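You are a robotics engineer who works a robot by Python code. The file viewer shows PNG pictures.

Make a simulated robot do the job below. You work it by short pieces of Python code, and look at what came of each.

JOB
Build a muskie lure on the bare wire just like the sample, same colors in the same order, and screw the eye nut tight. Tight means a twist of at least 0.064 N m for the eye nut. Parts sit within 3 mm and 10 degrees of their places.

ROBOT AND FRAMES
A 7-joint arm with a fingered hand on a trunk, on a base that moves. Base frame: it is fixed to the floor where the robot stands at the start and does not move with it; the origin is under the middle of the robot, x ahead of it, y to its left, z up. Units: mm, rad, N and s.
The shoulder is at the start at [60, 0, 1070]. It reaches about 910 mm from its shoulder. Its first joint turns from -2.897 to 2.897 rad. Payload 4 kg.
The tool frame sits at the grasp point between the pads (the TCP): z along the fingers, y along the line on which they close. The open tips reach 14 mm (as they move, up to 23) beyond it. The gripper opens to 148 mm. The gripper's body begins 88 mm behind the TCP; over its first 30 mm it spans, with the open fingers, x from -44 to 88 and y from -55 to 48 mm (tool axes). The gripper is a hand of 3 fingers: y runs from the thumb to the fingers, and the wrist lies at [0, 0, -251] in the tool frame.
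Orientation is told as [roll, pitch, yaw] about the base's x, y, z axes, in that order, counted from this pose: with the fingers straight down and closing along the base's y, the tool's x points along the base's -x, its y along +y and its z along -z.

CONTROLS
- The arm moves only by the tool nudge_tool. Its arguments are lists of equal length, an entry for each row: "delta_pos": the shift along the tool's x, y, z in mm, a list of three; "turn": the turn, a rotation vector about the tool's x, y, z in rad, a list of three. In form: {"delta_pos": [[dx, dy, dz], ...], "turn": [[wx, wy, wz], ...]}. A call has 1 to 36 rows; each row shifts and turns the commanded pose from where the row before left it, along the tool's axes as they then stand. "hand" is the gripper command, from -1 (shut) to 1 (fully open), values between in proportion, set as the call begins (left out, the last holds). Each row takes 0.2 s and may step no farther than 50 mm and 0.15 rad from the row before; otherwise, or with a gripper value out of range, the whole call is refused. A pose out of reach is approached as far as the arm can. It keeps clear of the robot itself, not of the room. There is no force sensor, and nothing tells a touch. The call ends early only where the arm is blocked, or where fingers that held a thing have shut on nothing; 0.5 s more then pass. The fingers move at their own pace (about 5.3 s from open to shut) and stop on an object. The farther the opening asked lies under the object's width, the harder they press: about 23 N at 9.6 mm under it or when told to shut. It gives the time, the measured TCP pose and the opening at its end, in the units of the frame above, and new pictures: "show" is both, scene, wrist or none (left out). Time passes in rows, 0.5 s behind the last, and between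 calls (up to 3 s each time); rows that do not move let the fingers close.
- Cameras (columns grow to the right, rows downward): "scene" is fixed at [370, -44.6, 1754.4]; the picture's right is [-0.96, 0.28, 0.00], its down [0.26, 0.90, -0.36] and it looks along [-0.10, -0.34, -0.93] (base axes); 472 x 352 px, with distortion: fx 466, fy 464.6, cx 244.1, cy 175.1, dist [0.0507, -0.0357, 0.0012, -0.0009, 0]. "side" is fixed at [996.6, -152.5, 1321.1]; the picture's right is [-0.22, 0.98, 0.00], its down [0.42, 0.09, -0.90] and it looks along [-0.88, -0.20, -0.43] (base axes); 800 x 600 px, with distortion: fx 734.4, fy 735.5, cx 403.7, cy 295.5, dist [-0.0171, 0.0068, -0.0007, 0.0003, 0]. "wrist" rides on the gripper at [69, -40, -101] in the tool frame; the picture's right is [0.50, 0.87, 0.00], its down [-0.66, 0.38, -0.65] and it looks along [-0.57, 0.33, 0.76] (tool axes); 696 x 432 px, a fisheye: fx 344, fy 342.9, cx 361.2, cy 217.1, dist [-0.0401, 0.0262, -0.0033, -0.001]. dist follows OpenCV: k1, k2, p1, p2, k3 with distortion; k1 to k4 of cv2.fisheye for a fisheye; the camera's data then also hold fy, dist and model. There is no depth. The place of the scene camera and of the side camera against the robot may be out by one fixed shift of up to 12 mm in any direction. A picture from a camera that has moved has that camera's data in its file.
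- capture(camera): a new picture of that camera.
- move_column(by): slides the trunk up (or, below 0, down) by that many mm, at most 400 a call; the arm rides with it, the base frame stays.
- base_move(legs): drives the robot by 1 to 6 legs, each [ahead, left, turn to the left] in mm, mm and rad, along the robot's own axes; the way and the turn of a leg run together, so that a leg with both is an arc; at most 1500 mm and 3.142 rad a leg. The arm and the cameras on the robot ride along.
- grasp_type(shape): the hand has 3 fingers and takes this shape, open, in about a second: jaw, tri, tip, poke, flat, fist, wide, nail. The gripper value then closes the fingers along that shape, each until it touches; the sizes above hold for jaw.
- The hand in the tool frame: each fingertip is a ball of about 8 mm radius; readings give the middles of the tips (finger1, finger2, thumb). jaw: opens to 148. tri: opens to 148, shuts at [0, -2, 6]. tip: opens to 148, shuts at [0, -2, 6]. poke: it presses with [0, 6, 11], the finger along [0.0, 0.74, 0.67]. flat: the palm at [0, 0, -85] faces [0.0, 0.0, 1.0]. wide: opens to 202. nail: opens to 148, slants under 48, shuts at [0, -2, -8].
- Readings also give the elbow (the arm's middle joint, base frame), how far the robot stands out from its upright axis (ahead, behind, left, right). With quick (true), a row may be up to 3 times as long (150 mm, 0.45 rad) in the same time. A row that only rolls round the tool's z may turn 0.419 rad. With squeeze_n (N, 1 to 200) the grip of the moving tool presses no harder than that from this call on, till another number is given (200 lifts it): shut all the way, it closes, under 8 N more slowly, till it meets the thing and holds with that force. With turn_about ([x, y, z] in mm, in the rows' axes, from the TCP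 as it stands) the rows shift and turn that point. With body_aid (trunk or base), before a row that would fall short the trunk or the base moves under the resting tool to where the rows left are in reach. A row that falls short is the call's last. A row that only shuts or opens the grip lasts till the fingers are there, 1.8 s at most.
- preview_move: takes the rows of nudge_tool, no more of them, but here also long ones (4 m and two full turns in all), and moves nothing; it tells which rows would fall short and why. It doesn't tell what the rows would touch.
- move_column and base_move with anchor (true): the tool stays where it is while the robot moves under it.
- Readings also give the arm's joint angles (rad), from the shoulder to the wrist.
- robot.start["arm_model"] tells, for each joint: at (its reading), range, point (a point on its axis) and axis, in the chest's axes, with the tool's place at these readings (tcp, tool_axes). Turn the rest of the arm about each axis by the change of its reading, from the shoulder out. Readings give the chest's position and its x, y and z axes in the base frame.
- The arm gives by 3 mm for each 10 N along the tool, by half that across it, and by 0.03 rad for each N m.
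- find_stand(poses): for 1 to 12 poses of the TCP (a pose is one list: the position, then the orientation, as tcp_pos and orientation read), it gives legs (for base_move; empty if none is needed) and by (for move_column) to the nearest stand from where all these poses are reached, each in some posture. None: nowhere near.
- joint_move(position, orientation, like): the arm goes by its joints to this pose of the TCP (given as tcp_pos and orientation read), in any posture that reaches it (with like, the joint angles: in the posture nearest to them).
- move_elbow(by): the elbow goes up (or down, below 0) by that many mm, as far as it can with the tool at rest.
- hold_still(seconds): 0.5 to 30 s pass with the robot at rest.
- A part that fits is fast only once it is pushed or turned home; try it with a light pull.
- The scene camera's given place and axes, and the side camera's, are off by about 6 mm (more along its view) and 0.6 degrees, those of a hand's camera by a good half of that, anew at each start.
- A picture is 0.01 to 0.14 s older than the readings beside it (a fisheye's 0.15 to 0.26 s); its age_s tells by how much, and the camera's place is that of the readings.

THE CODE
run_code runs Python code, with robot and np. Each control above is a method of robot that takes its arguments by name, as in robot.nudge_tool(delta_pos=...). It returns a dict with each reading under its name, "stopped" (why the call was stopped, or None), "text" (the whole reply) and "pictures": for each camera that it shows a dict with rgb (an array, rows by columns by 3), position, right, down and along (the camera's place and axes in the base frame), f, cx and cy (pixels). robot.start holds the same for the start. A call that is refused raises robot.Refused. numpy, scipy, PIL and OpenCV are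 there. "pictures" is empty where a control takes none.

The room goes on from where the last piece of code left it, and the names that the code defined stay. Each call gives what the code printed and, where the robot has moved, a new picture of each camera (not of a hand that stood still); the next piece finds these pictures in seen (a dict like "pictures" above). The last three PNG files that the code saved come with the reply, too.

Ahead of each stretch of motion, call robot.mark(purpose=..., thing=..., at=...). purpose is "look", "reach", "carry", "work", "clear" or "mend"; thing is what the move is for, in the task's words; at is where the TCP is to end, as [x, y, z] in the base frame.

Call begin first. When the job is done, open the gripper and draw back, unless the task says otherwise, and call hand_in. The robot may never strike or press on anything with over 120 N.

Request:
begin()

```text
The code runs in /workdir/runs/start0.
clock: 0.0
tcp_pos: [55.2, -296.7, 1104.7]
orientation: [0.0, 0.0, 0.0]
opening: 147.8
shape: jaw
fingertips: [[71.5, 41.4, 6.5], [-70.9, 40.9, 6.3], [0.3, -81.6, 5.8]]
joint angles: [0.243, -0.45, -1.004, 2.023, -0.384, 1.388, -2.693]
elbow: [-73.6, 2.0, 1381.5]
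trunk travel left (down, up): [-505.0, 85.0]
robot x, y, heading: [-2.7, -1.7, 0.002]
stands out: [261.0, 285.0, 311.0, 388.0]
chest position: [-0.8, -0.3, 1069.5]
chest axes: [[1.0, 0.0, 0.0001], [0.0, 1.0, 0.0], [-0.0001, 0.0, 1.0]]
at 0 s; pictures: scene, wrist, side
```

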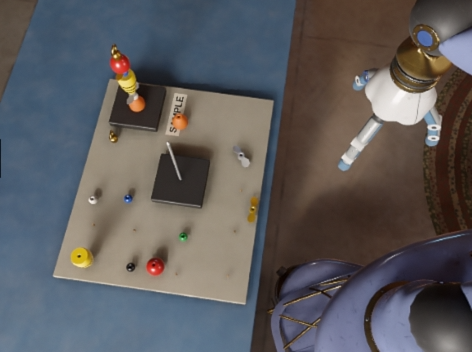

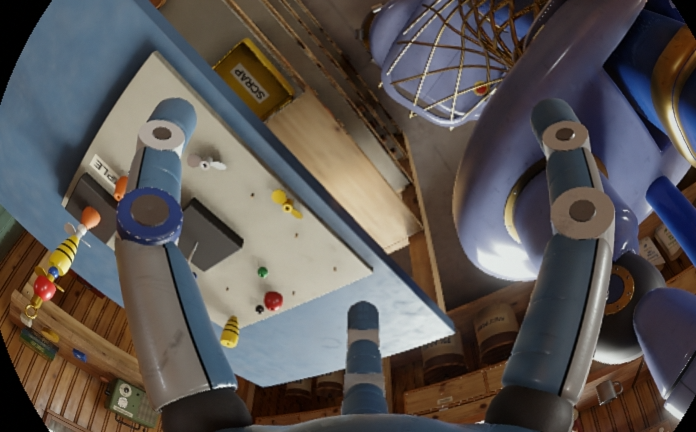

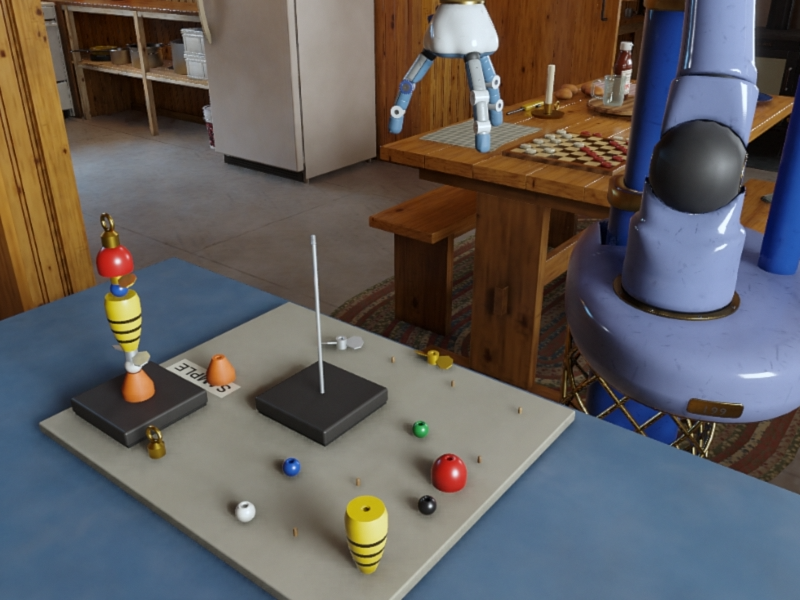

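```python
import cv2, os
from PIL import Image
print(robot.start.keys())
print(robot.start['arm_model'])
P=robot.start['pictures']
for k,v in P.items():
    print(k,{a:(b if a!='rgb' else b.shape) for a,b in v.items()})
def crop(pic,x0,y0,x1,y1,s,name):
    im=pic['rgb'] if isinstance(pic,dict) else pic
    c=cv2.resize(im[y0:y1,x0:x1],None,fx=s,fy=s,interpolation=cv2.INTER_CUBIC)
    Image.fromarray(c).save(name)
crop(P['side'],60,200,260,470,4,'a.png')
crop(P['side'],220,220,560,600,3,'b.png')
crop(P['scene'],40,30,290,320,4,'c.png')
print(os.getcwd(),os.listdir('.'))
```

```text
dict_keys(['stopped', 'text', 'clock', 'tcp_pos', 'orientation', 'opening', 'shape', 'fingertips', 'joint angles', 'elbow', 'trunk travel left (down, up)', 'robot x, y, heading', 'stands out', 'chest position', 'chest axes', 'pictures', 'arm_model'])
{'at': [0.2419, -0.45117, -1.00356, 2.02336, -0.38327, 1.38701, -2.69374], 'range': [[-2.86234, 2.86234], [-1.46608, 2.05949], [-2.56563, 2.56563], [0.03491, 2.56563], [-2.86234, 2.86234], [-2.00713, 2.00713], [-3.00197, 3.00197]], 'point': [[60.1, 0.0, -161.7], [60.1, 0.0, 0.2], [17.4, 10.5, 91.1], [-72.6, 1.0, 311.7], [-38.2, -102.2, 326.0], [55.4, -297.1, 285.8], [55.4, -297.1, 215.8]], 'axis': [[-0.0001, 0.0, -1.0], [0.2395, 0.9709, 0.0], [-0.4232, 0.1044, 0.9], [0.8657, 0.3398, 0.3676], [0.4256, -0.8862, -0.183], [0.9015, 0.4329, 0.0], [-0.0001, 0.0001, -1.0]], 'slides': [False, False, False, False, False, False, False], 'tcp': [55.4, -297.1, 35.1], 'tool_axes': [[-1.0, 0.0001, 0.0001], [0.0001, 1.0, 0.0001], [-0.0001, 0.0001, -1.0]]}
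scene {'position': array([ 370. ,  -44.6, 1754.4]), 'right': array([-0.9592,  0.2828,  0.    ]), 'down': array([ 0.2641,  0.8959, -0.3572]), 'along': array([-0.101 , -0.3427, -0.934 ]), 'f': 466.0, 'cx': 244.1, 'cy': 175.1, 'fy': 464.6, 'dist': array([ 0.0507, -0.0357,  0.0012, -0.0009,  0.    ]), 'model': 'radial', 'age_s': 0.08, 'rgb': (352, 472, 3)}
wrist {'position': array([ -12.5, -336.5, 1205.7]), 'right': array([-5.006e-01,  8.657e-01,  4.000e-04]), 'down': array([0.6563, 0.3792, 0.6523]), 'along': array([ 0.5645,  0.3268, -0.758 ]), 'f': 344.0, 'cx': 361.2, 'cy': 217.1, 'fy': 342.9, 'dist': array([-0.0401,  0.0262, -0.0033, -0.001 ]), 'model': 'fisheye', 'age_s': 0.217, 'rgb': (432, 696, 3)}
side {'position': array([ 996.6, -152.5, 1321.1]), 'right': array([-0.2196,  0.9756,  0.    ]), 'down': array([ 0.418 ,  0.0941, -0.9036]), 'along': array([-0.8815, -0.1984, -0.4284]), 'f': 734.4, 'cx': 403.7, 'cy': 295.5, 'fy': 735.5, 'dist': array([-0.0171,  0.0068, -0.0007,  0.0003,  0.    ]), 'model': 'radial', 'age_s': 0.068, 'rgb': (600, 800, 3)}
/workdir/runs/start0 ['now.json', '.link', '.new', 'a.png', '.mark', 'c.png', '.shown', 'printed.txt', 'pics', 'b.png']
at 0 s; pictures: a.png, b.png, c.png
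```

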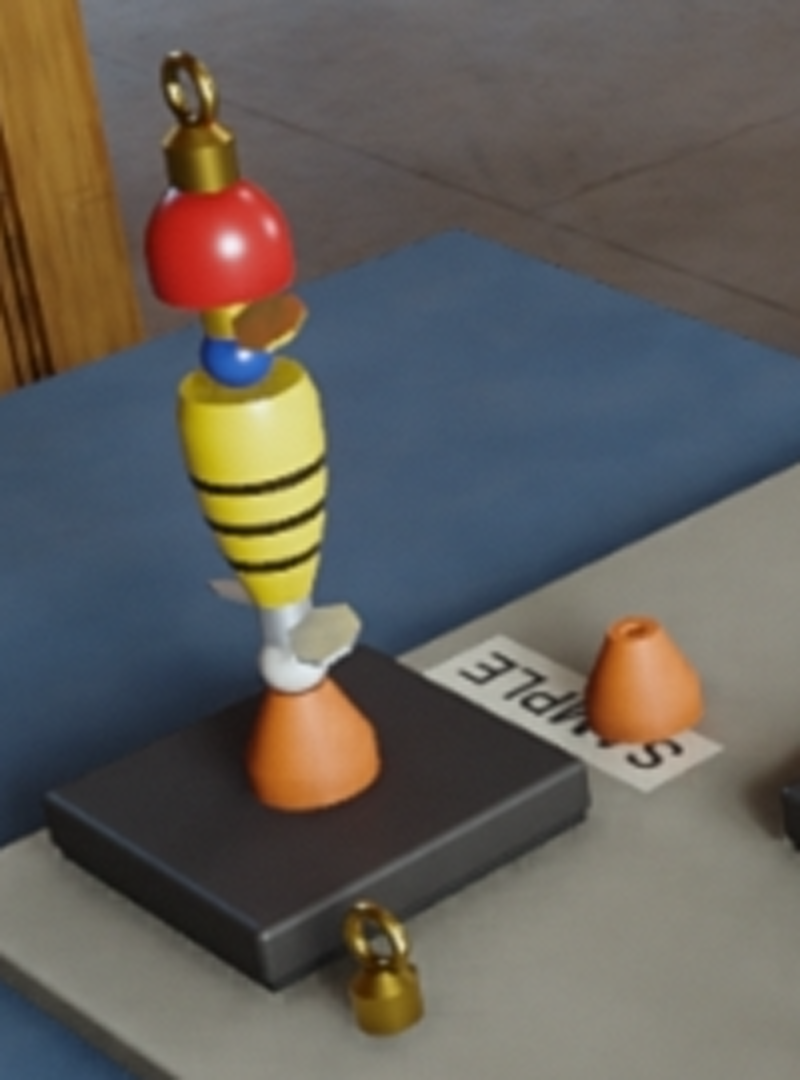

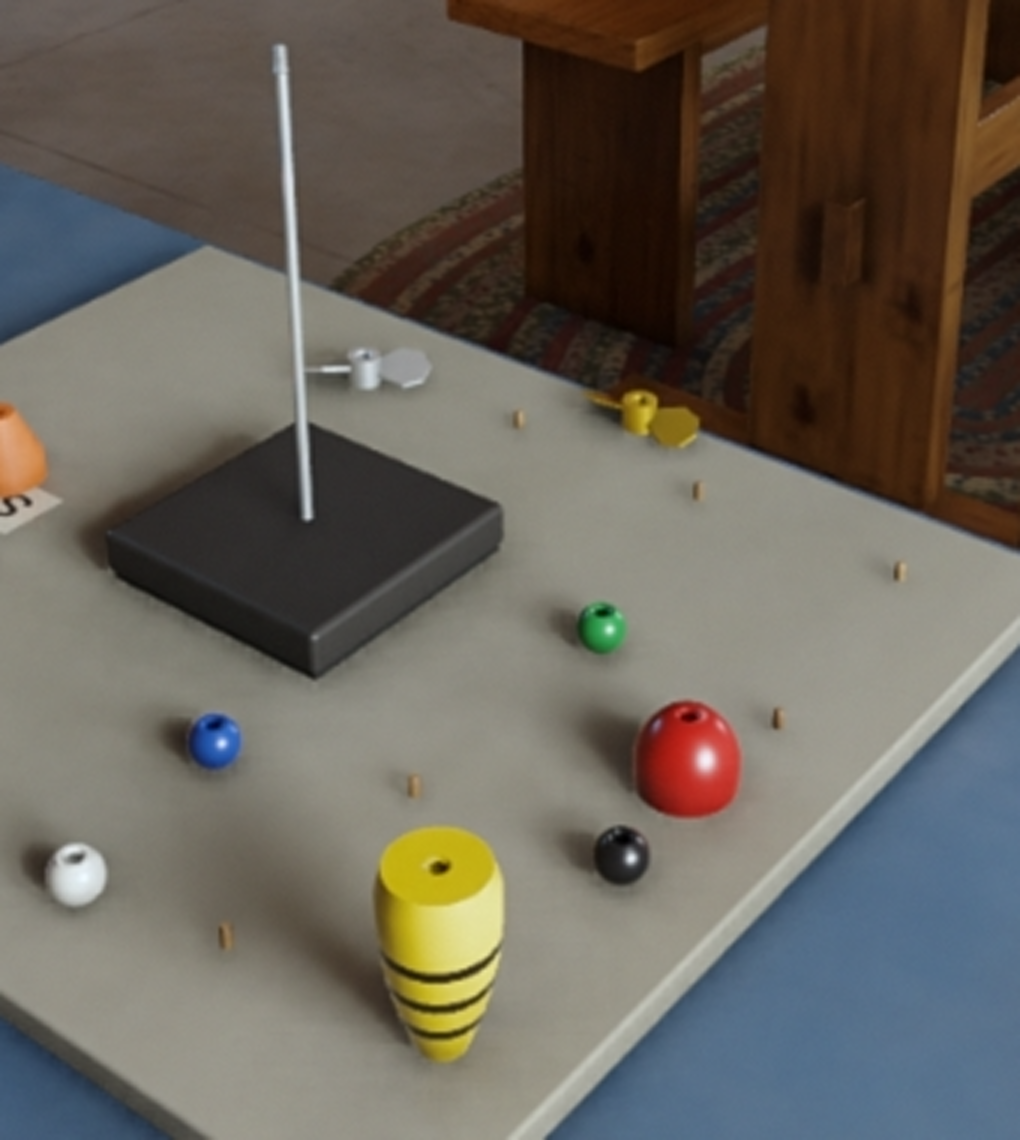

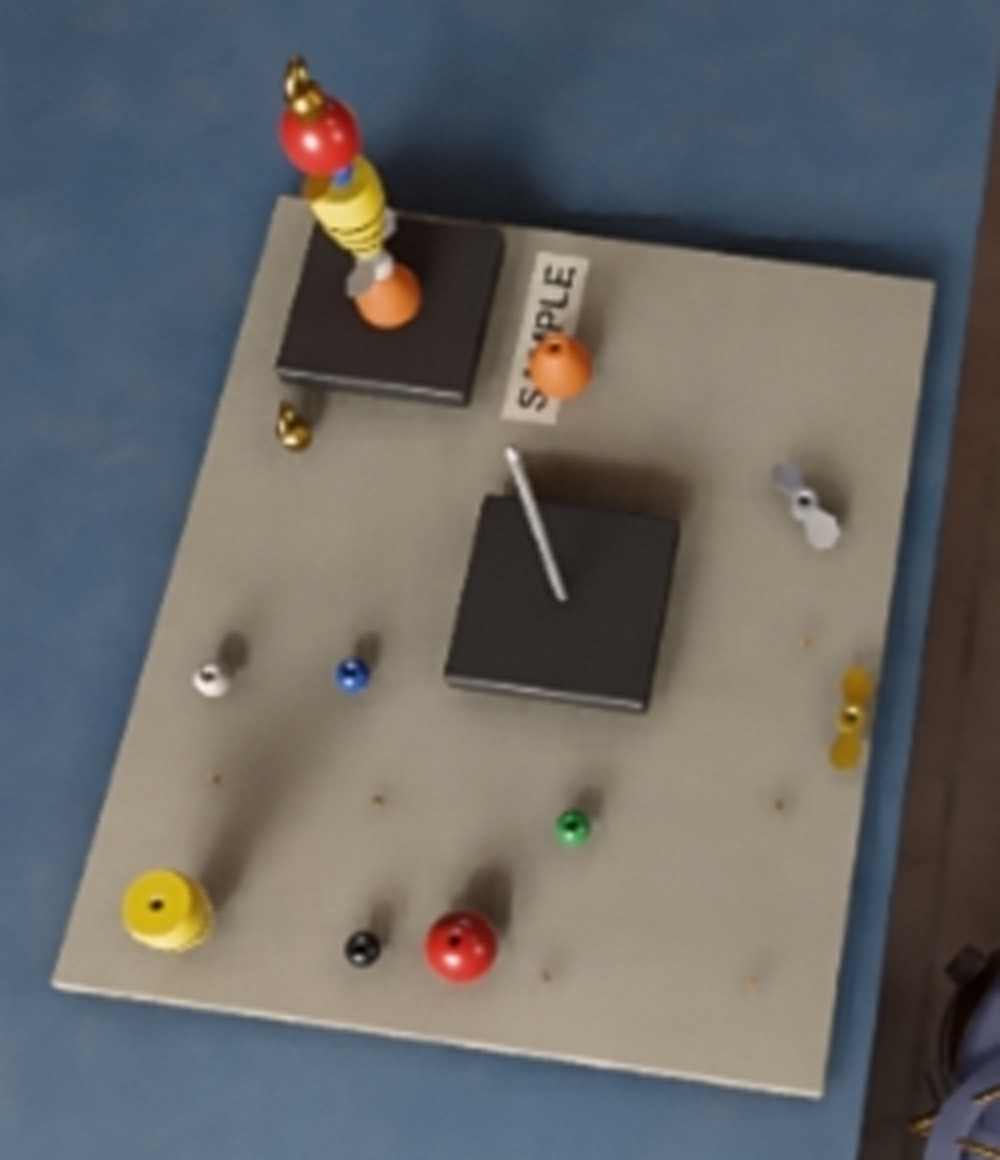

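```python
import time
from scipy.spatial.transform import Rotation as Rot
from scipy.optimize import least_squares
def camR(c):
    R=np.array([c['right'],c['down'],c['along']],float)
    U,S,Vt=np.linalg.svd(R); return U@Vt
def K(c): return np.array([[c['f'],0,c['cx']],[0,c['fy'],c['cy']],[0,0,1.]])
def proj(c,X):
    X=np.atleast_2d(np.array(X,float))
    Xc=(X-c['position'])@camR(c).T
    if c['model']=='fisheye':
        r=np.hypot(Xc[:,0],Xc[:,1]); th=np.arctan2(r,Xc[:,2]); k=c['dist']
        td=th*(1+k[0]*th**2+k[1]*th**4+k[2]*th**6+k[3]*th**8)
        s=td/np.maximum(r,1e-9)
        return np.c_[c['f']*Xc[:,0]*s+c['cx'],c['fy']*Xc[:,1]*s+c['cy']]
    x=Xc[:,0]/Xc[:,2]; y=Xc[:,1]/Xc[:,2]; k1,k2,p1,p2,k3=c['dist']; r2=x*x+y*y
    d=1+k1*r2+k2*r2**2+k3*r2**3
    xd=x*d+2*p1*x*y+p2*(r2+2*x*x); yd=y*d+p1*(r2+2*y*y)+2*p2*x*y
    return np.c_[c['f']*xd+c['cx'],c['fy']*yd+c['cy']]
def ray(c,uv):
    p=np.array(uv,float).reshape(1,1,2)
    if c['model']=='fisheye':
        x=(uv[0]-c['cx'])/c['f']; y=(uv[1]-c['cy'])/c['fy']; td=np.hypot(x,y); th=td; k=c['dist']
        for i in range(30): th=td/(1+k[0]*th**2+k[1]*th**4+k[2]*th**6+k[3]*th**8)
        d=np.array([x/td*np.sin(th),y/td*np.sin(th),np.cos(th)])
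    else:
        q=cv2.undistortPoints(p,K(c),np.array(c['dist'],float)).ravel(); d=np.array([q[0],q[1],1.])
    d=camR(c).T@d
    return np.array(c['position'],float),d/np.linalg.norm(d)
def tri(obs):
    A=np.zeros((3,3));b=np.zeros(3);rs=[ray(c,uv) for c,uv in obs]
    for o,d in rs:
        M=np.eye(3)-np.outer(d,d);A+=M;b+=M@o
    X=np.linalg.solve(A,b)
    return X,[round(float(np.linalg.norm(np.cross(X-o,d))),1) for o,d in rs]
def onz(c,uv,z):
    o,d=ray(c,uv); return o+d*(z-o[2])/d[2]
np.set_printoptions(precision=2,suppress=True,linewidth=150)
def gcrop(pic,x0,y0,x1,y1,s,name=None,pts=None,step=10,gamma=1.0):
    im=pic['rgb'] if isinstance(pic,dict) else pic
    x0=max(0,int(x0));y0=max(0,int(y0));x1=int(x1);y1=int(y1)
    c=cv2.resize(np.ascontiguousarray(im[y0:y1,x0:x1]).astype(np.float32),None,fx=s,fy=s,interpolation=cv2.INTER_CUBIC)
    c=(255*(np.clip(c,0,255)/255)**gamma).astype(np.uint8).copy()
    for x in range((x0//step+1)*step,x1,step):
        X=int((x-x0+.5)*s); cv2.line(c,(X,0),(X,8),(0,255,0),1); cv2.putText(c,str(x),(X-12,20),0,0.4,(0,255,0),1)
    for y in range((y0//step+1)*step,y1,step):
        Y=int((y-y0+.5)*s); cv2.line(c,(0,Y),(8,Y),(0,255,0),1); cv2.putText(c,str(y),(10,Y+4),0,0.4,(0,255,0),1)
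    for x in range((x0//step+1)*step,x1,step):
        for y in range((y0//step+1)*step,y1,step):
            cv2.circle(c,(int((x-x0+.5)*s),int((y-y0+.5)*s)),1,(0,255,0),-1)
    if pts is not None:
        for p in pts:
            cv2.circle(c,(int(round((p[0]-x0+.5)*s)),int(round((p[1]-y0+.5)*s))),1,(255,0,255),-1)
    if name: Image.fromarray(c).save(name)
    return c
def avgcap(cam,n=6):
    L=[robot.capture(camera=cam)['pictures'][cam] for i in range(n)]
    c=dict(L[-1]); c['rgb']=np.mean([l['rgb'].astype(np.float32) for l in L],0); 
    return c
t=time.time()
r=robot.capture(camera='side'); print(r['text'],time.time()-t)
print(np.abs(r['pictures']['side']['rgb'].astype(float)-P['side']['rgb']).mean())
pts={'wiretop':((167.3,142.5),(313,235.5)),'wirebase':((180,179.3),(322,392.5)),'white':((92.3,199.3),(245,511.3)),'blue':((127.5,198.5),(291,466.6)),'green':((182.7,236.5),(420.2,428.8)),'black':((130,266.8),(426.8,504.6)),
'yellowtop':((78.7,255.8),(365.7,508.3)),'redtop':((153.3,264.8),(449.5,457.3)),'orangetop':((178.3,116.5),(218.5,356.7)),'silvertop':((240.3,154.7),(341.3,337.5)),'goldtop':((252.2,209),(432.7,352.3)),
'c1':((53,276),None),'c2':((273.3,100.2),(288.7,301.7)),'c3':((245,303),(574,411)),'c4':((109,79),(39,423))}
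for k,(a,b) in pts.items():
    if b: print(k,*tri([(P['scene'],a),(P['side'],b)]))
```

```text
taken 2.682701826095581
0.7991701388888889
wiretop [ 397.79 -375.27 1083.13] [2.8, 2.8]
wirebase [ 399.34 -375.42  914.3 ] [3.6, 3.6]
white [ 568.47 -386.56  904.14] [4.0, 4.0]
blue [ 504.74 -369.99  903.28] [3.6, 3.6]
green [ 421.96 -268.64  902.03] [3.2, 3.2]
black [ 526.28 -241.53  902.59] [3.0, 3.0]
yellowtop [ 596.74 -273.52  953.21] [2.7, 2.7]
redtop [ 482.92 -229.57  920.37] [2.4, 2.4]
orangetop [ 370.11 -502.58  923.8 ] [4.3, 4.3]
silvertop [ 273.3  -394.24  908.55] [4.0, 4.0]
goldtop [ 283.23 -282.05  907.53] [2.7, 2.7]
c2 [ 170.31 -499.75  895.52] [4.2, 4.2]
c3 [ 344.78 -122.75  892.45] [2.5, 2.5]
c4 [ 488.68 -644.12  897.36] [5.5, 5.5]
at 0 s; pictures: none, as the robot has not moved
```

```python
S0=avgcap('side',5); C0=avgcap('scene',5); W0=avgcap('wrist',5)
def tile(ims,name,cols=None):
    cols=cols or len(ims)
    h=max(i.shape[0] for i in ims); w=max(i.shape[1] for i in ims)
    rows=(len(ims)+cols-1)//cols
    T=np.zeros((h*rows,w*cols,3),np.uint8)
    for n,i in enumerate(ims): T[(n//cols)*h:(n//cols)*h+i.shape[0],(n%cols)*w:(n%cols)*w+i.shape[1]]=i
    Image.fromarray(T).save(name)
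def around(c,uv,r,s,**k): 
    u,v=int(round(uv[0])),int(round(uv[1])); return gcrop(c,u-r,v-r,u+r,v+r,s,**k)
tile([around(S0,p,25,9) for p in [(220,370),(245,511),(342,343),(435,358),(155,442),(313,250),(449,472),(366,512),(291,466)]],'a.png',3)
gcrop(S0,85,205,165,305,11,'b.png')
gcrop(S0,95,310,175,410,11,'c.png')
```

```text
at 0 s; pictures: a.png, b.png, c.png
```

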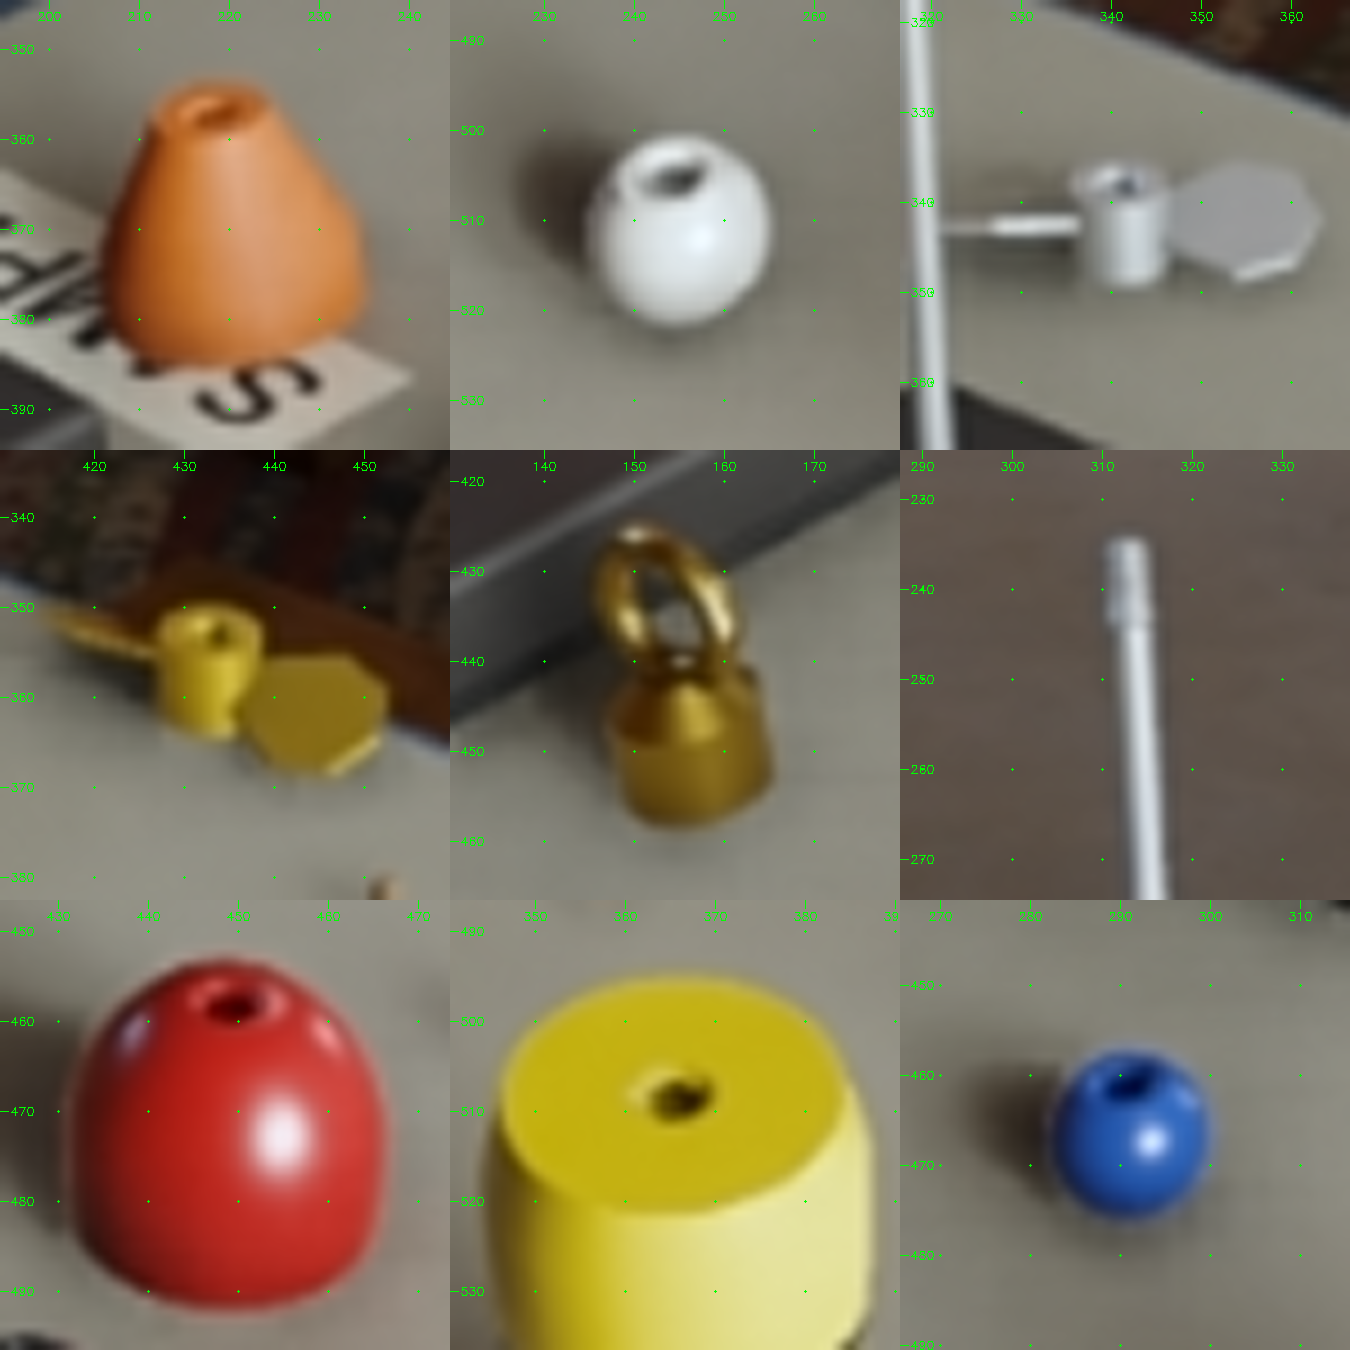

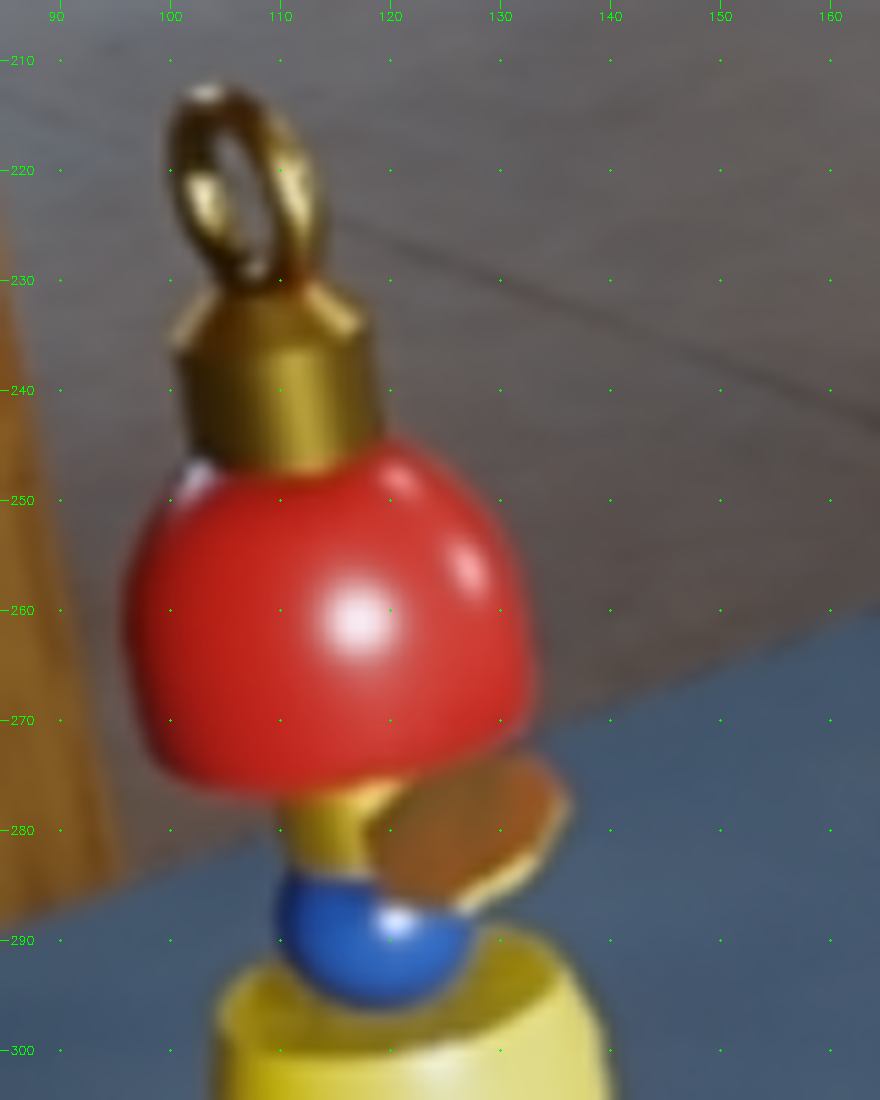

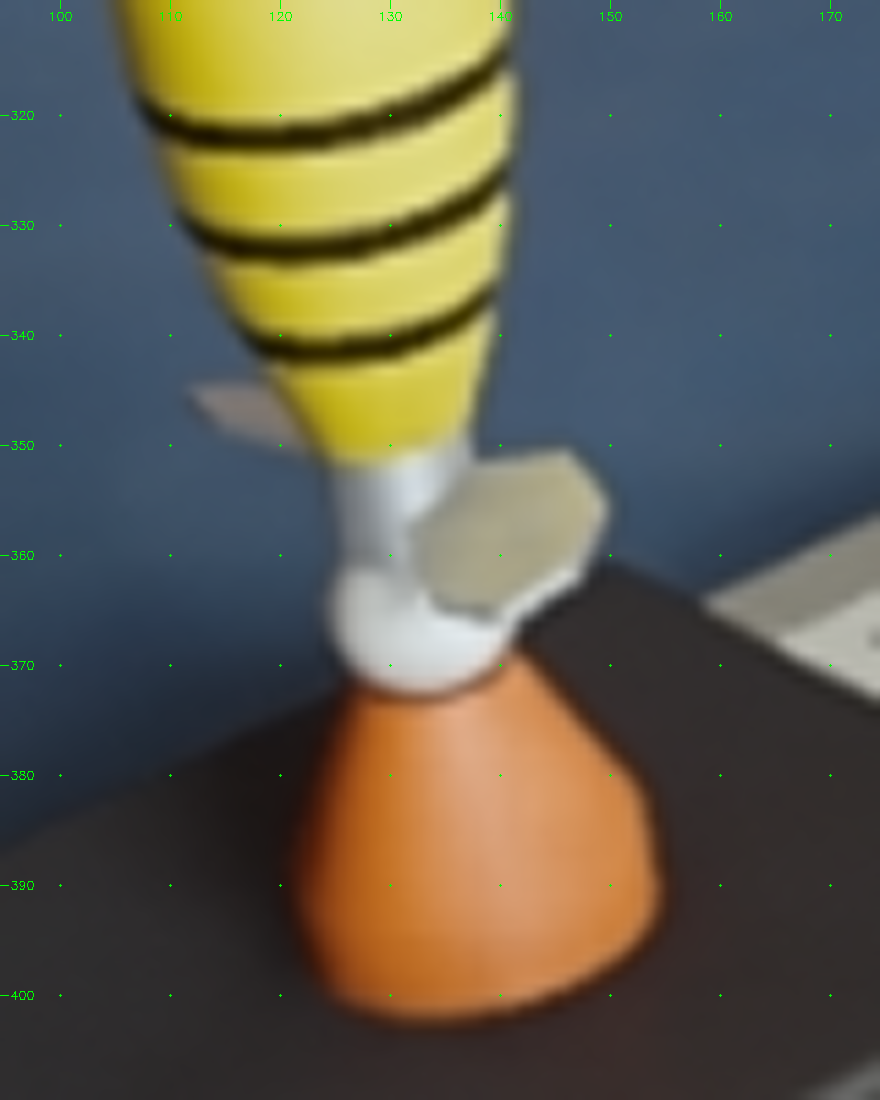

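```python
R0=np.diag([-1.,1,-1])
def Rof(o): return Rot.from_euler('xyz',o).as_matrix()@R0
st=robot.start
tips=np.array(st['tcp_pos'])+np.array(st['fingertips'])@Rof(st['orientation']).T
print(tips)
gcrop(S0,370,0,530,170,6,'a.png',pts=proj(S0,tips))
gcrop(C0,320,0,472,190,6,'b.png',pts=proj(C0,tips))
gcrop(W0,0,0,696,432,2,'c.png',pts=proj(W0,tips),step=50)
print(proj(S0,tips),proj(C0,tips),proj(W0,tips))
print({k:v for k,v in st.items() if k not in('pictures','text','arm_model')})
```

```text
[[ -16.3 -255.3 1098.2]
 [ 126.1 -255.8 1098.4]
 [  54.9 -378.3 1098.9]]
[[492.56 126.71]
 [478.82 152.04]
 [393.5  133.26]] [[445.62 138.77]
 [358.75 162.48]
 [372.34  84.1 ]] [[557.19 103.86]
 [361.98 309.62]
 [169.04 104.09]]
{'stopped': None, 'clock': 0.0, 'tcp_pos': [55.2, -296.7, 1104.7], 'orientation': [0.0, 0.0, 0.0], 'opening': 147.8, 'shape': 'jaw', 'fingertips': [[71.5, 41.4, 6.5], [-70.9, 40.9, 6.3], [0.3, -81.6, 5.8]], 'joint angles': [0.243, -0.45, -1.004, 2.023, -0.384, 1.388, -2.693], 'elbow': [-73.6, 2.0, 1381.5], 'trunk travel left (down, up)': [-505.0, 85.0], 'robot x, y, heading': [-2.7, -1.7, 0.002], 'stands out': [261.0, 285.0, 311.0, 388.0], 'chest position': [-0.8, -0.3, 1069.5], 'chest axes': [[1.0, 0.0, 0.0001], [0.0, 1.0, 0.0], [-0.0001, 0.0, 1.0]]}
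at 0 s; pictures: a.png, b.png, c.png
```

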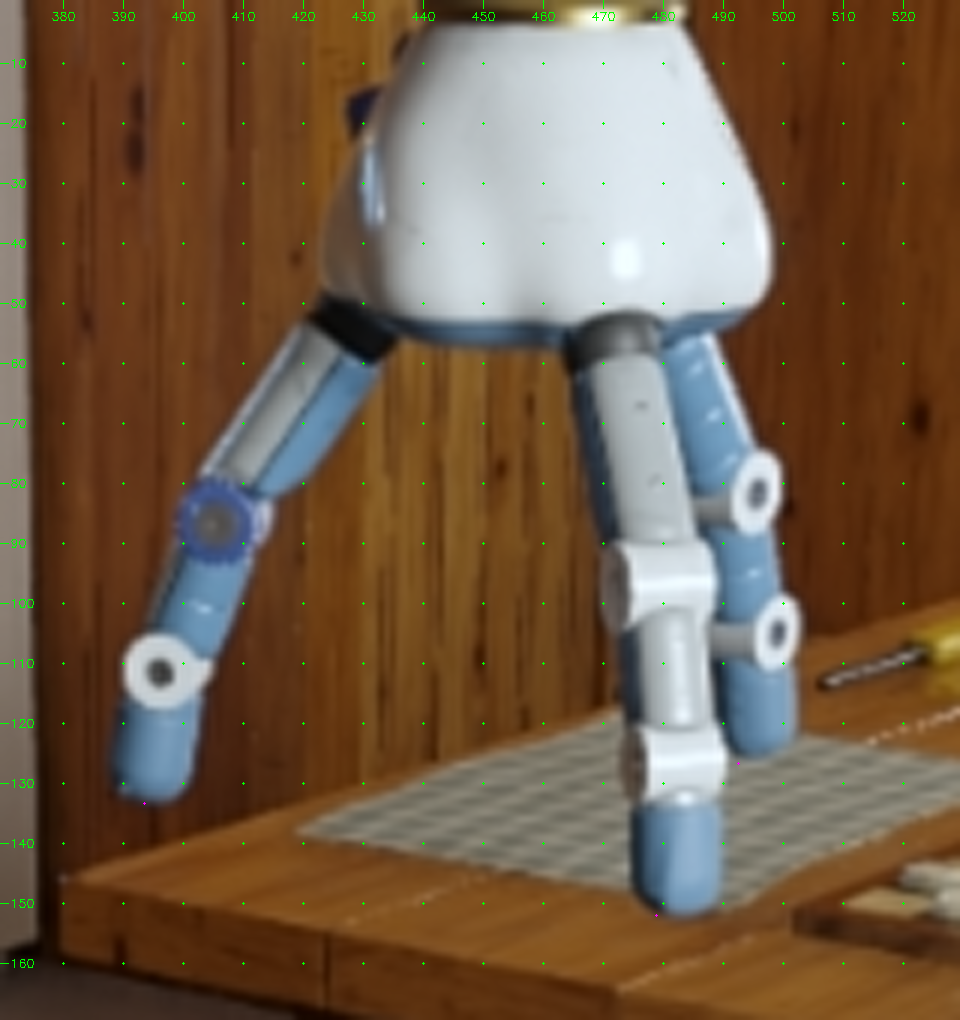

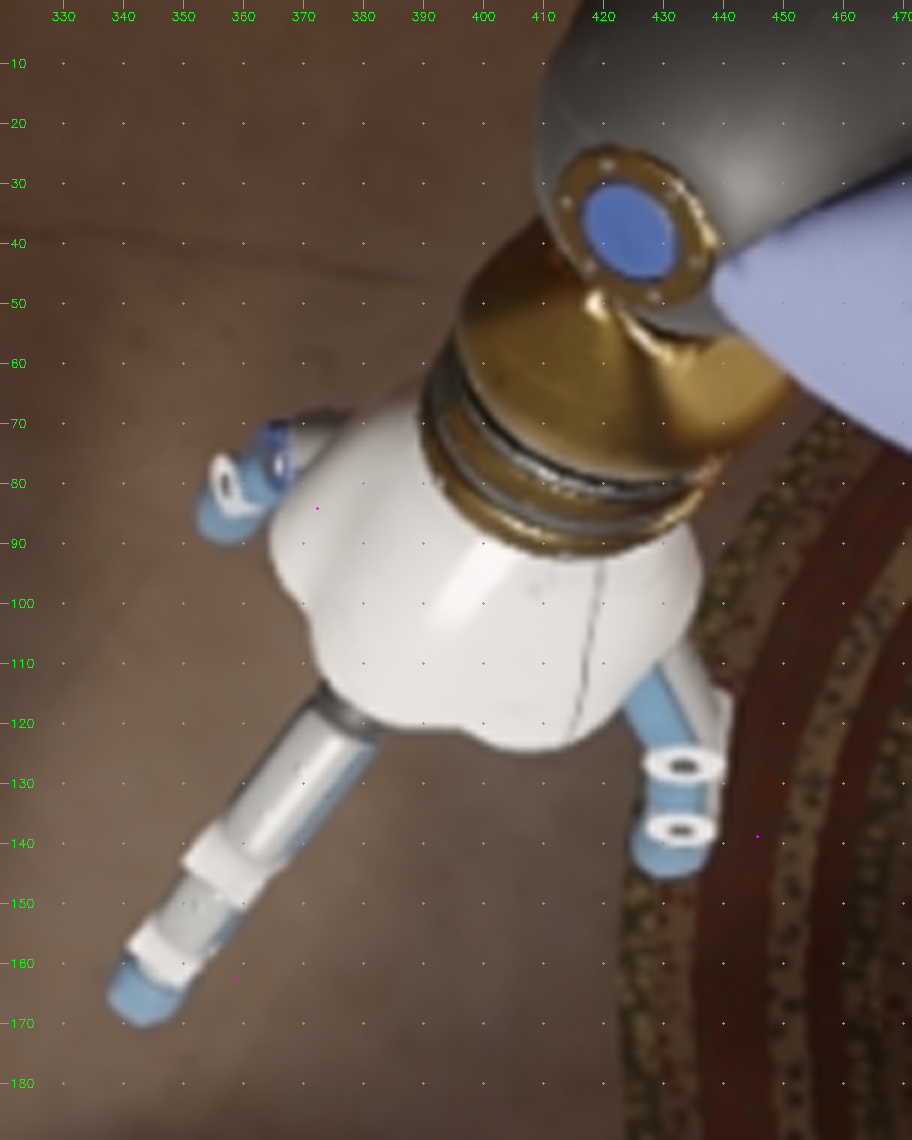

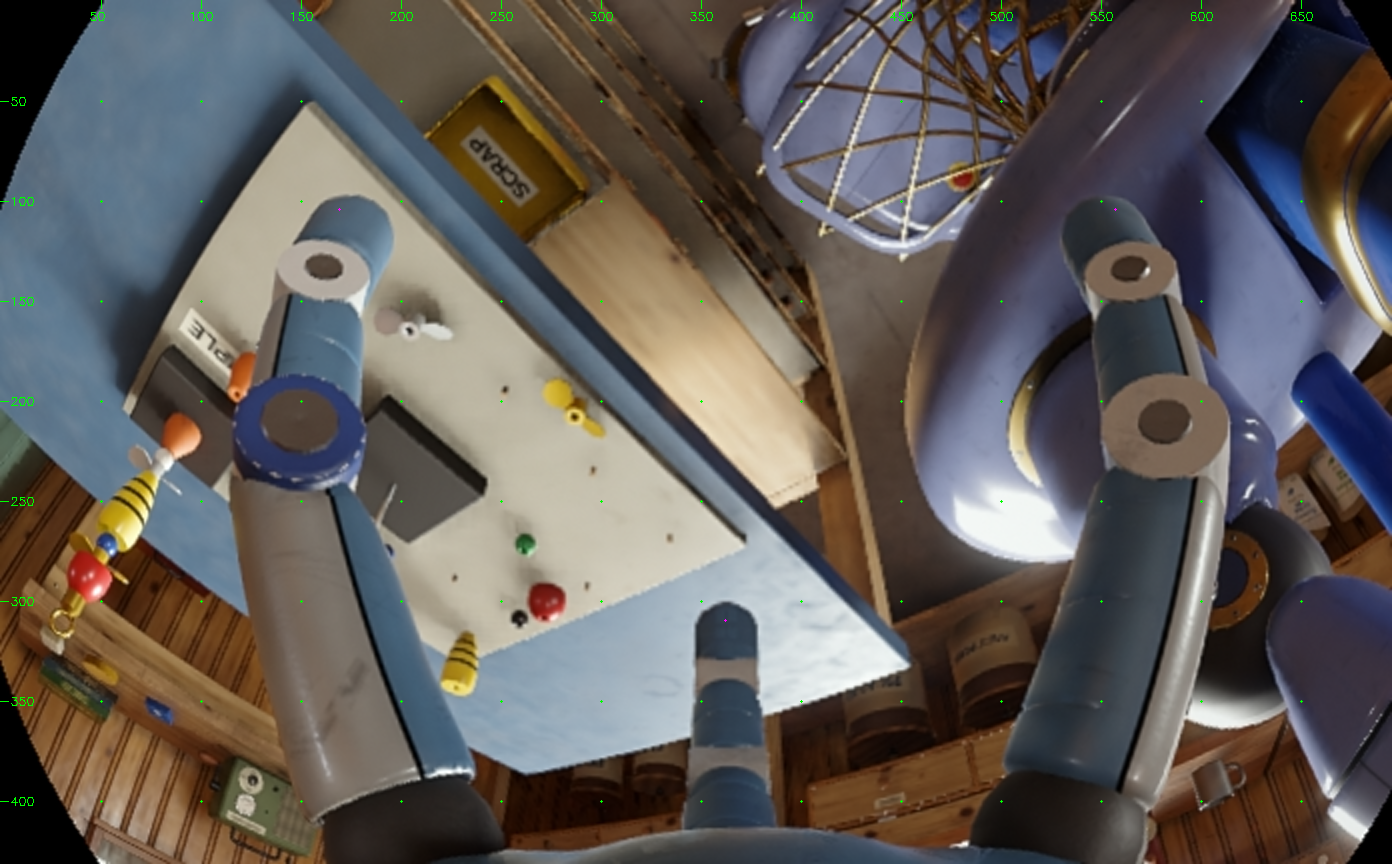

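```python
LS={'p1':(392.5,359.3),'p2':(452.5,383.3),'p3':(519.7,410),'p4':(479.2,459),'p5':(357.7,481.3),'p6':(295,531.5),'white':(245,511.1),'blue':(291.2,466.6),'green':(420.2,428.8),'black':(426.8,504.6),
'yellowtop':(365.2,508.1),'redtop':(449.4,457.6),'orangetop':(218,356.5),'silvertop':(341,337.7),'goldtop':(432.8,352.5),'wiretop':(312.7,235),'wirebase':(322,392.5),'c2':(288.7,301.7),'c3':(574,411),'c4':(39,423)}
LC={'p1':(240.5,190),'p2':(234.5,230.7),'p3':(227.8,275.4),'p4':(176,273.3),'p5':(134,229.5),'p6':(93.5,224),'white':(92.3,199.3),'blue':(127.5,198.5),'green':(182.7,236.5),'black':(130,266.8),
'yellowtop':(78.7,255.8),'redtop':(153.3,264.8),'orangetop':(178.3,116.5),'silvertop':(240.3,154.7),'goldtop':(252.2,209),'wiretop':(167.3,142.5),'wirebase':(180,179.3),'c2':(273.3,100.2),'c3':(245,303),'c4':(109,79)}
LW={'p1':(252,194.5),'p2':(296,234.5),'p3':(334.5,268.5),'p4':(293,292.5),'p5':(227,288.5),'green':(262.3,271.8),'black':(259,309),'yellowtop':(229,343),'silvertop':(204.5,164.5),'goldtop':(287,208),'wirebase':(197,242),'c2':(155,50.5),'c3':(371.5,272),'c4':(61,204)}
tile([around(S0,p,14,10,pts=[p],step=5) for p in LS.values()],'a.png',5)
tile([around(C0,p,10,14,pts=[p],step=5) for p in LC.values()],'b.png',5)
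tile([around(W0,p,10,14,pts=[p],step=5) for p in LW.values()],'c.png',5)
```

```text
at 0 s; pictures: a.png, b.png, c.png
```

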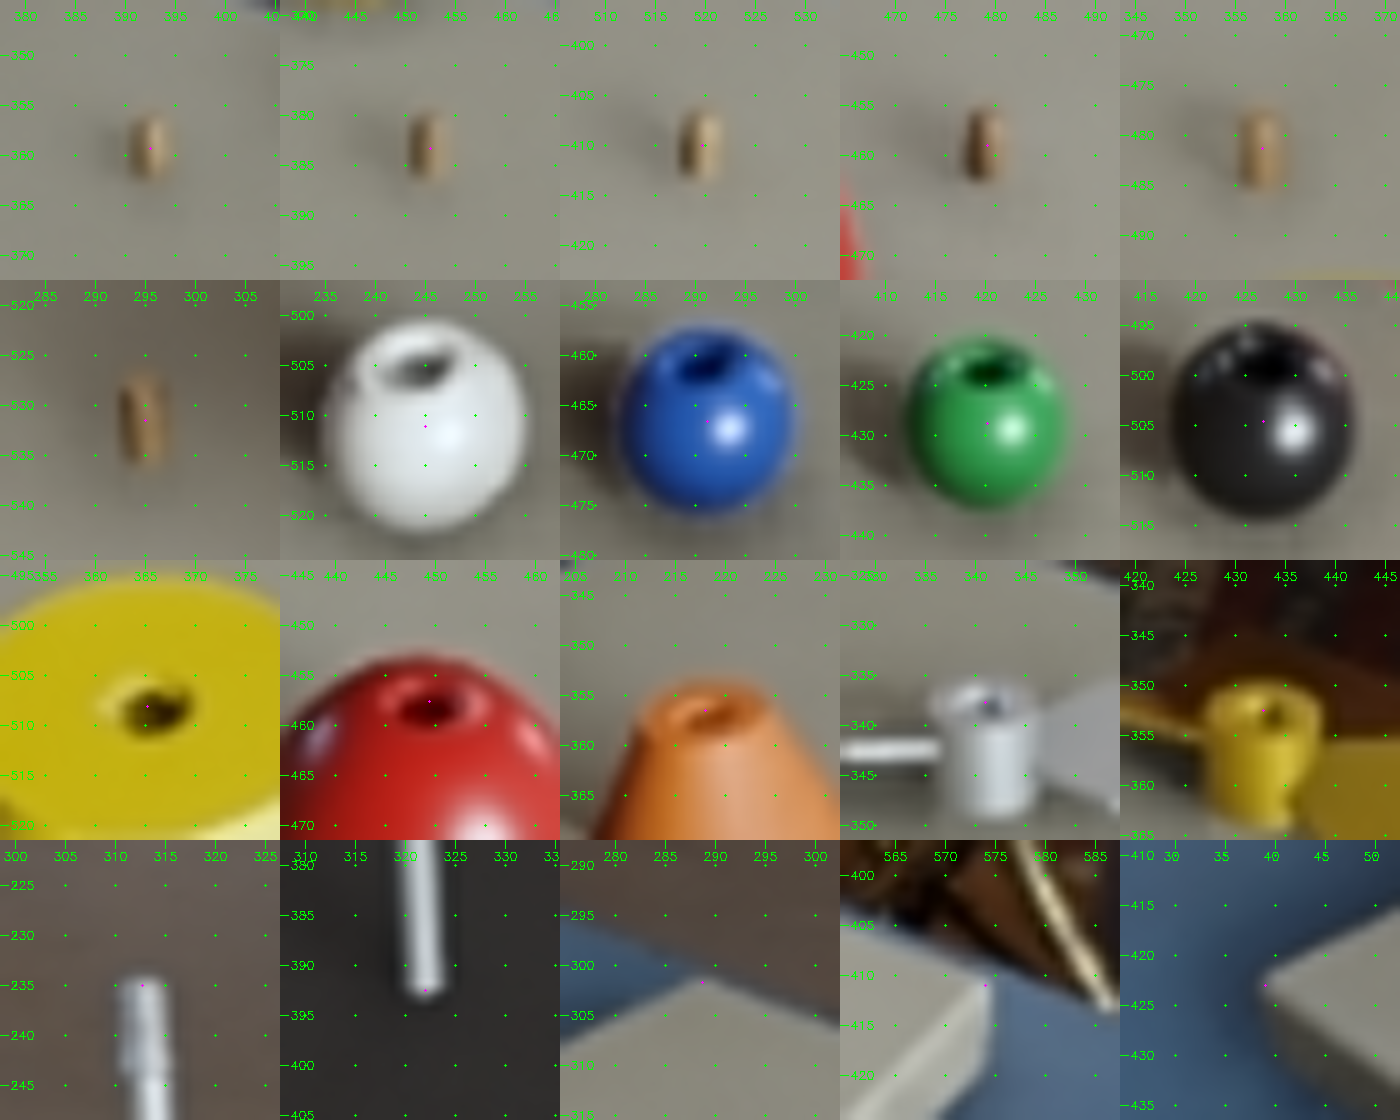

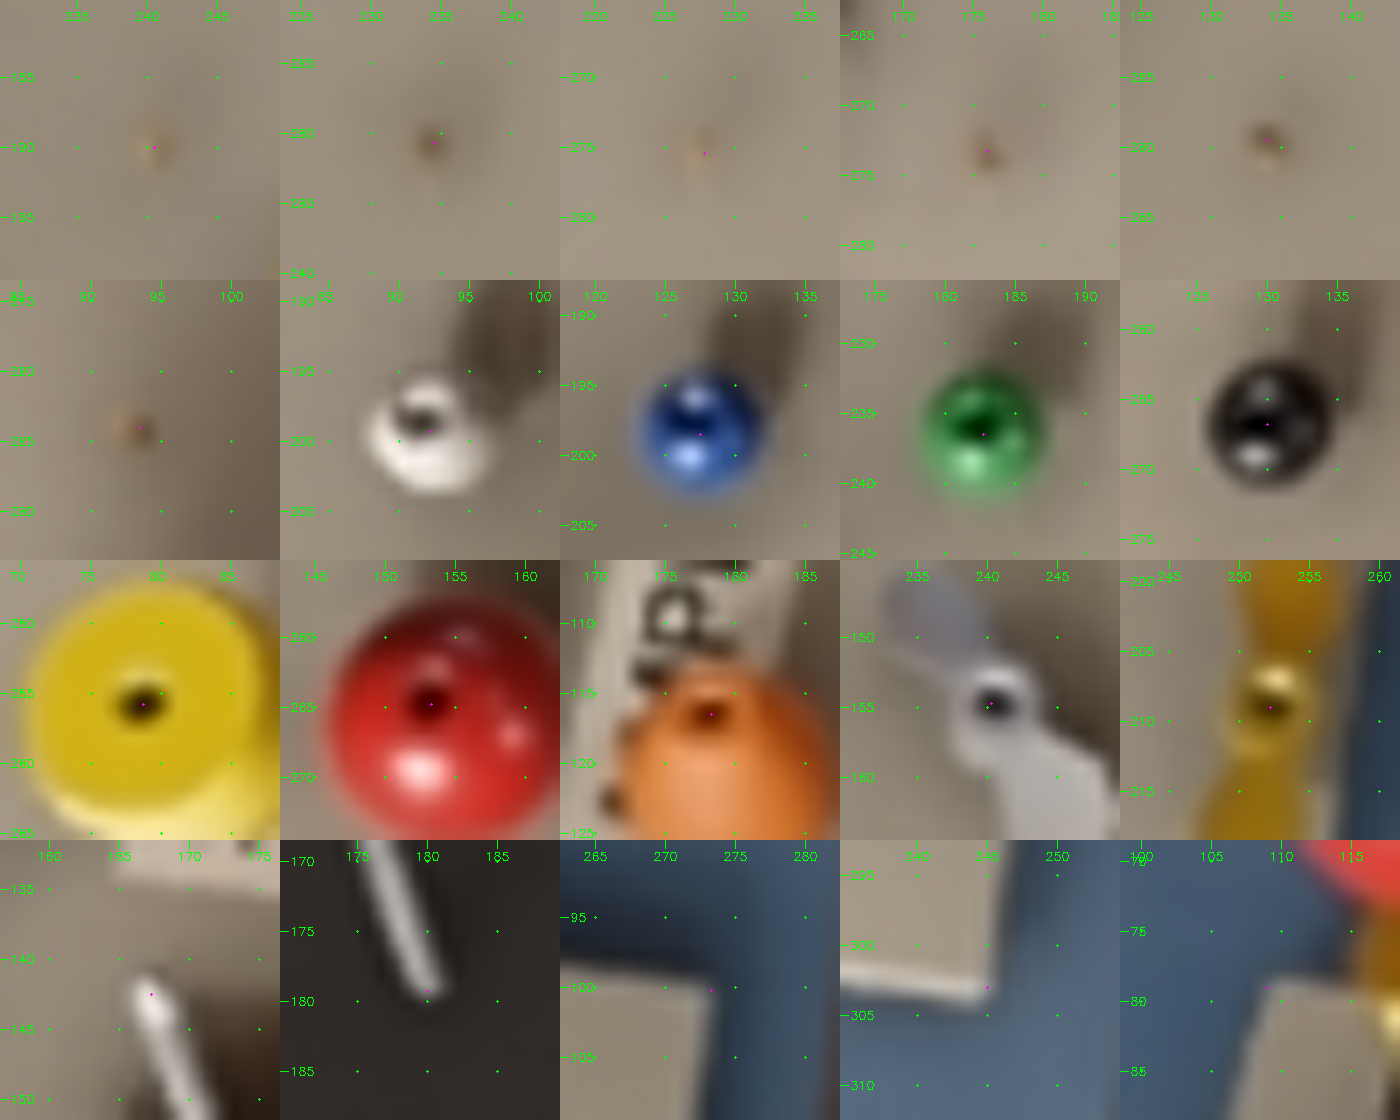

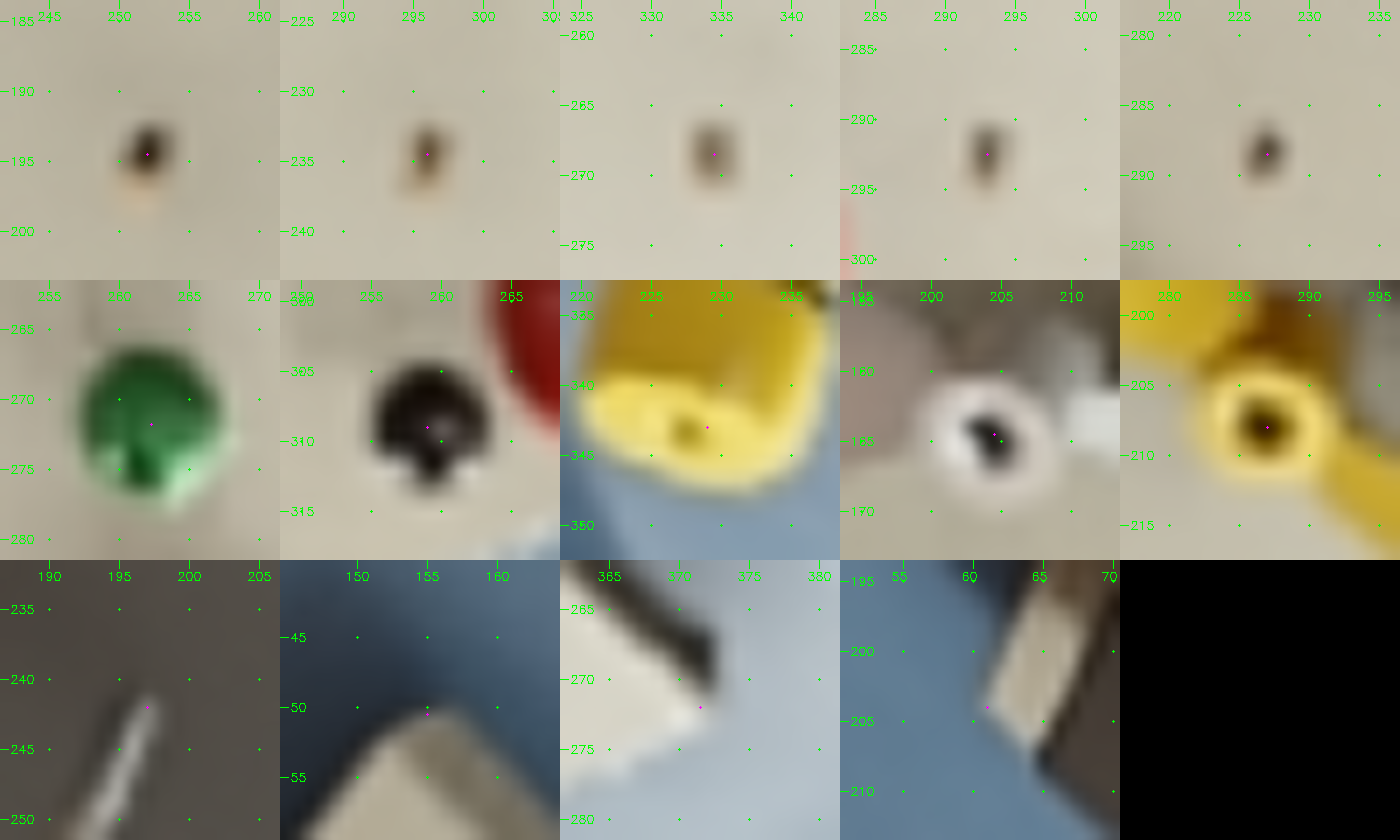

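```python
LS.update({'p1':(392.5,359.4),'p2':(452.4,383.2),'p3':(519.5,409.9),'p4':(479,459),'p5':(357.7,481.5),'p6':(294.7,531.3),'white':(244.8,511.1),'black':(426.9,504.6),'wirebase':(322,391.9),'wiretop':(312.7,235.0),'c2':(288.5,301.3),'c3':(574.6,411),'c4':(38.3,423),'silvertop':(341.2,337.9)})
LC.update({'wirebase':(179.8,178.8),'yellowtop':(78.6,255.3),'redtop':(153.2,264.4),'orangetop':(178.2,115.8),'silvertop':(240.3,154.4),'goldtop':(252.3,208.6),'c2':(273.5,100),'c3':(245.2,302.6),'c4':(109,78.6),'black':(130.2,266.8),'white':(92.5,199.3)})
LW.update({'p1':(251.8,195.3),'p2':(295.9,235),'p3':(334.4,268.9),'p4':(293,292.9),'p5':(226.8,288.8),'green':(262.3,271.8),'black':(259.2,309),'yellowtop':(227.9,343.4),'silvertop':(204,165),'goldtop':(286.9,208.1),'wirebase':(196.8,242.5),'c2':(152,52.4),'c3':(372.4,273),'c4':(60.6,204.1)})
# wrist mount, nominal, in the tool frame
Rt0=Rof(st['orientation'])
print(Rt0.T@(W0['position']-st['tcp_pos']), camR(W0)@Rt0)
np.set_printoptions(precision=4); print(camR(W0)@Rt0); np.set_printoptions(precision=2)
print({k:v for k,v in W0.items() if k!='rgb'})
print({k:v for k,v in r.items() if k!='pictures'})
```

```text
[  67.7  -39.8 -101. ] [[ 0.5   0.87 -0.  ]
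 [-0.66  0.38 -0.65]
 [-0.56  0.33  0.76]]
[[ 0.5006  0.8657 -0.0004]
 [-0.6563  0.3792 -0.6523]
 [-0.5645  0.3268  0.758 ]]
{'position': array([ -12.5, -336.5, 1205.7]), 'right': array([-0.5 ,  0.87,  0.  ]), 'down': array([0.66, 0.38, 0.65]), 'along': array([ 0.56,  0.33, -0.76]), 'f': 344.0, 'cx': 361.2, 'cy': 217.1, 'fy': 342.9, 'dist': array([-0.04,  0.03, -0.  , -0.  ]), 'model': 'fisheye', 'age_s': 0.217}
{'stopped': None, 'text': 'taken', 'taken': ''}
at 0 s; pictures: none, as the robot has not moved
```

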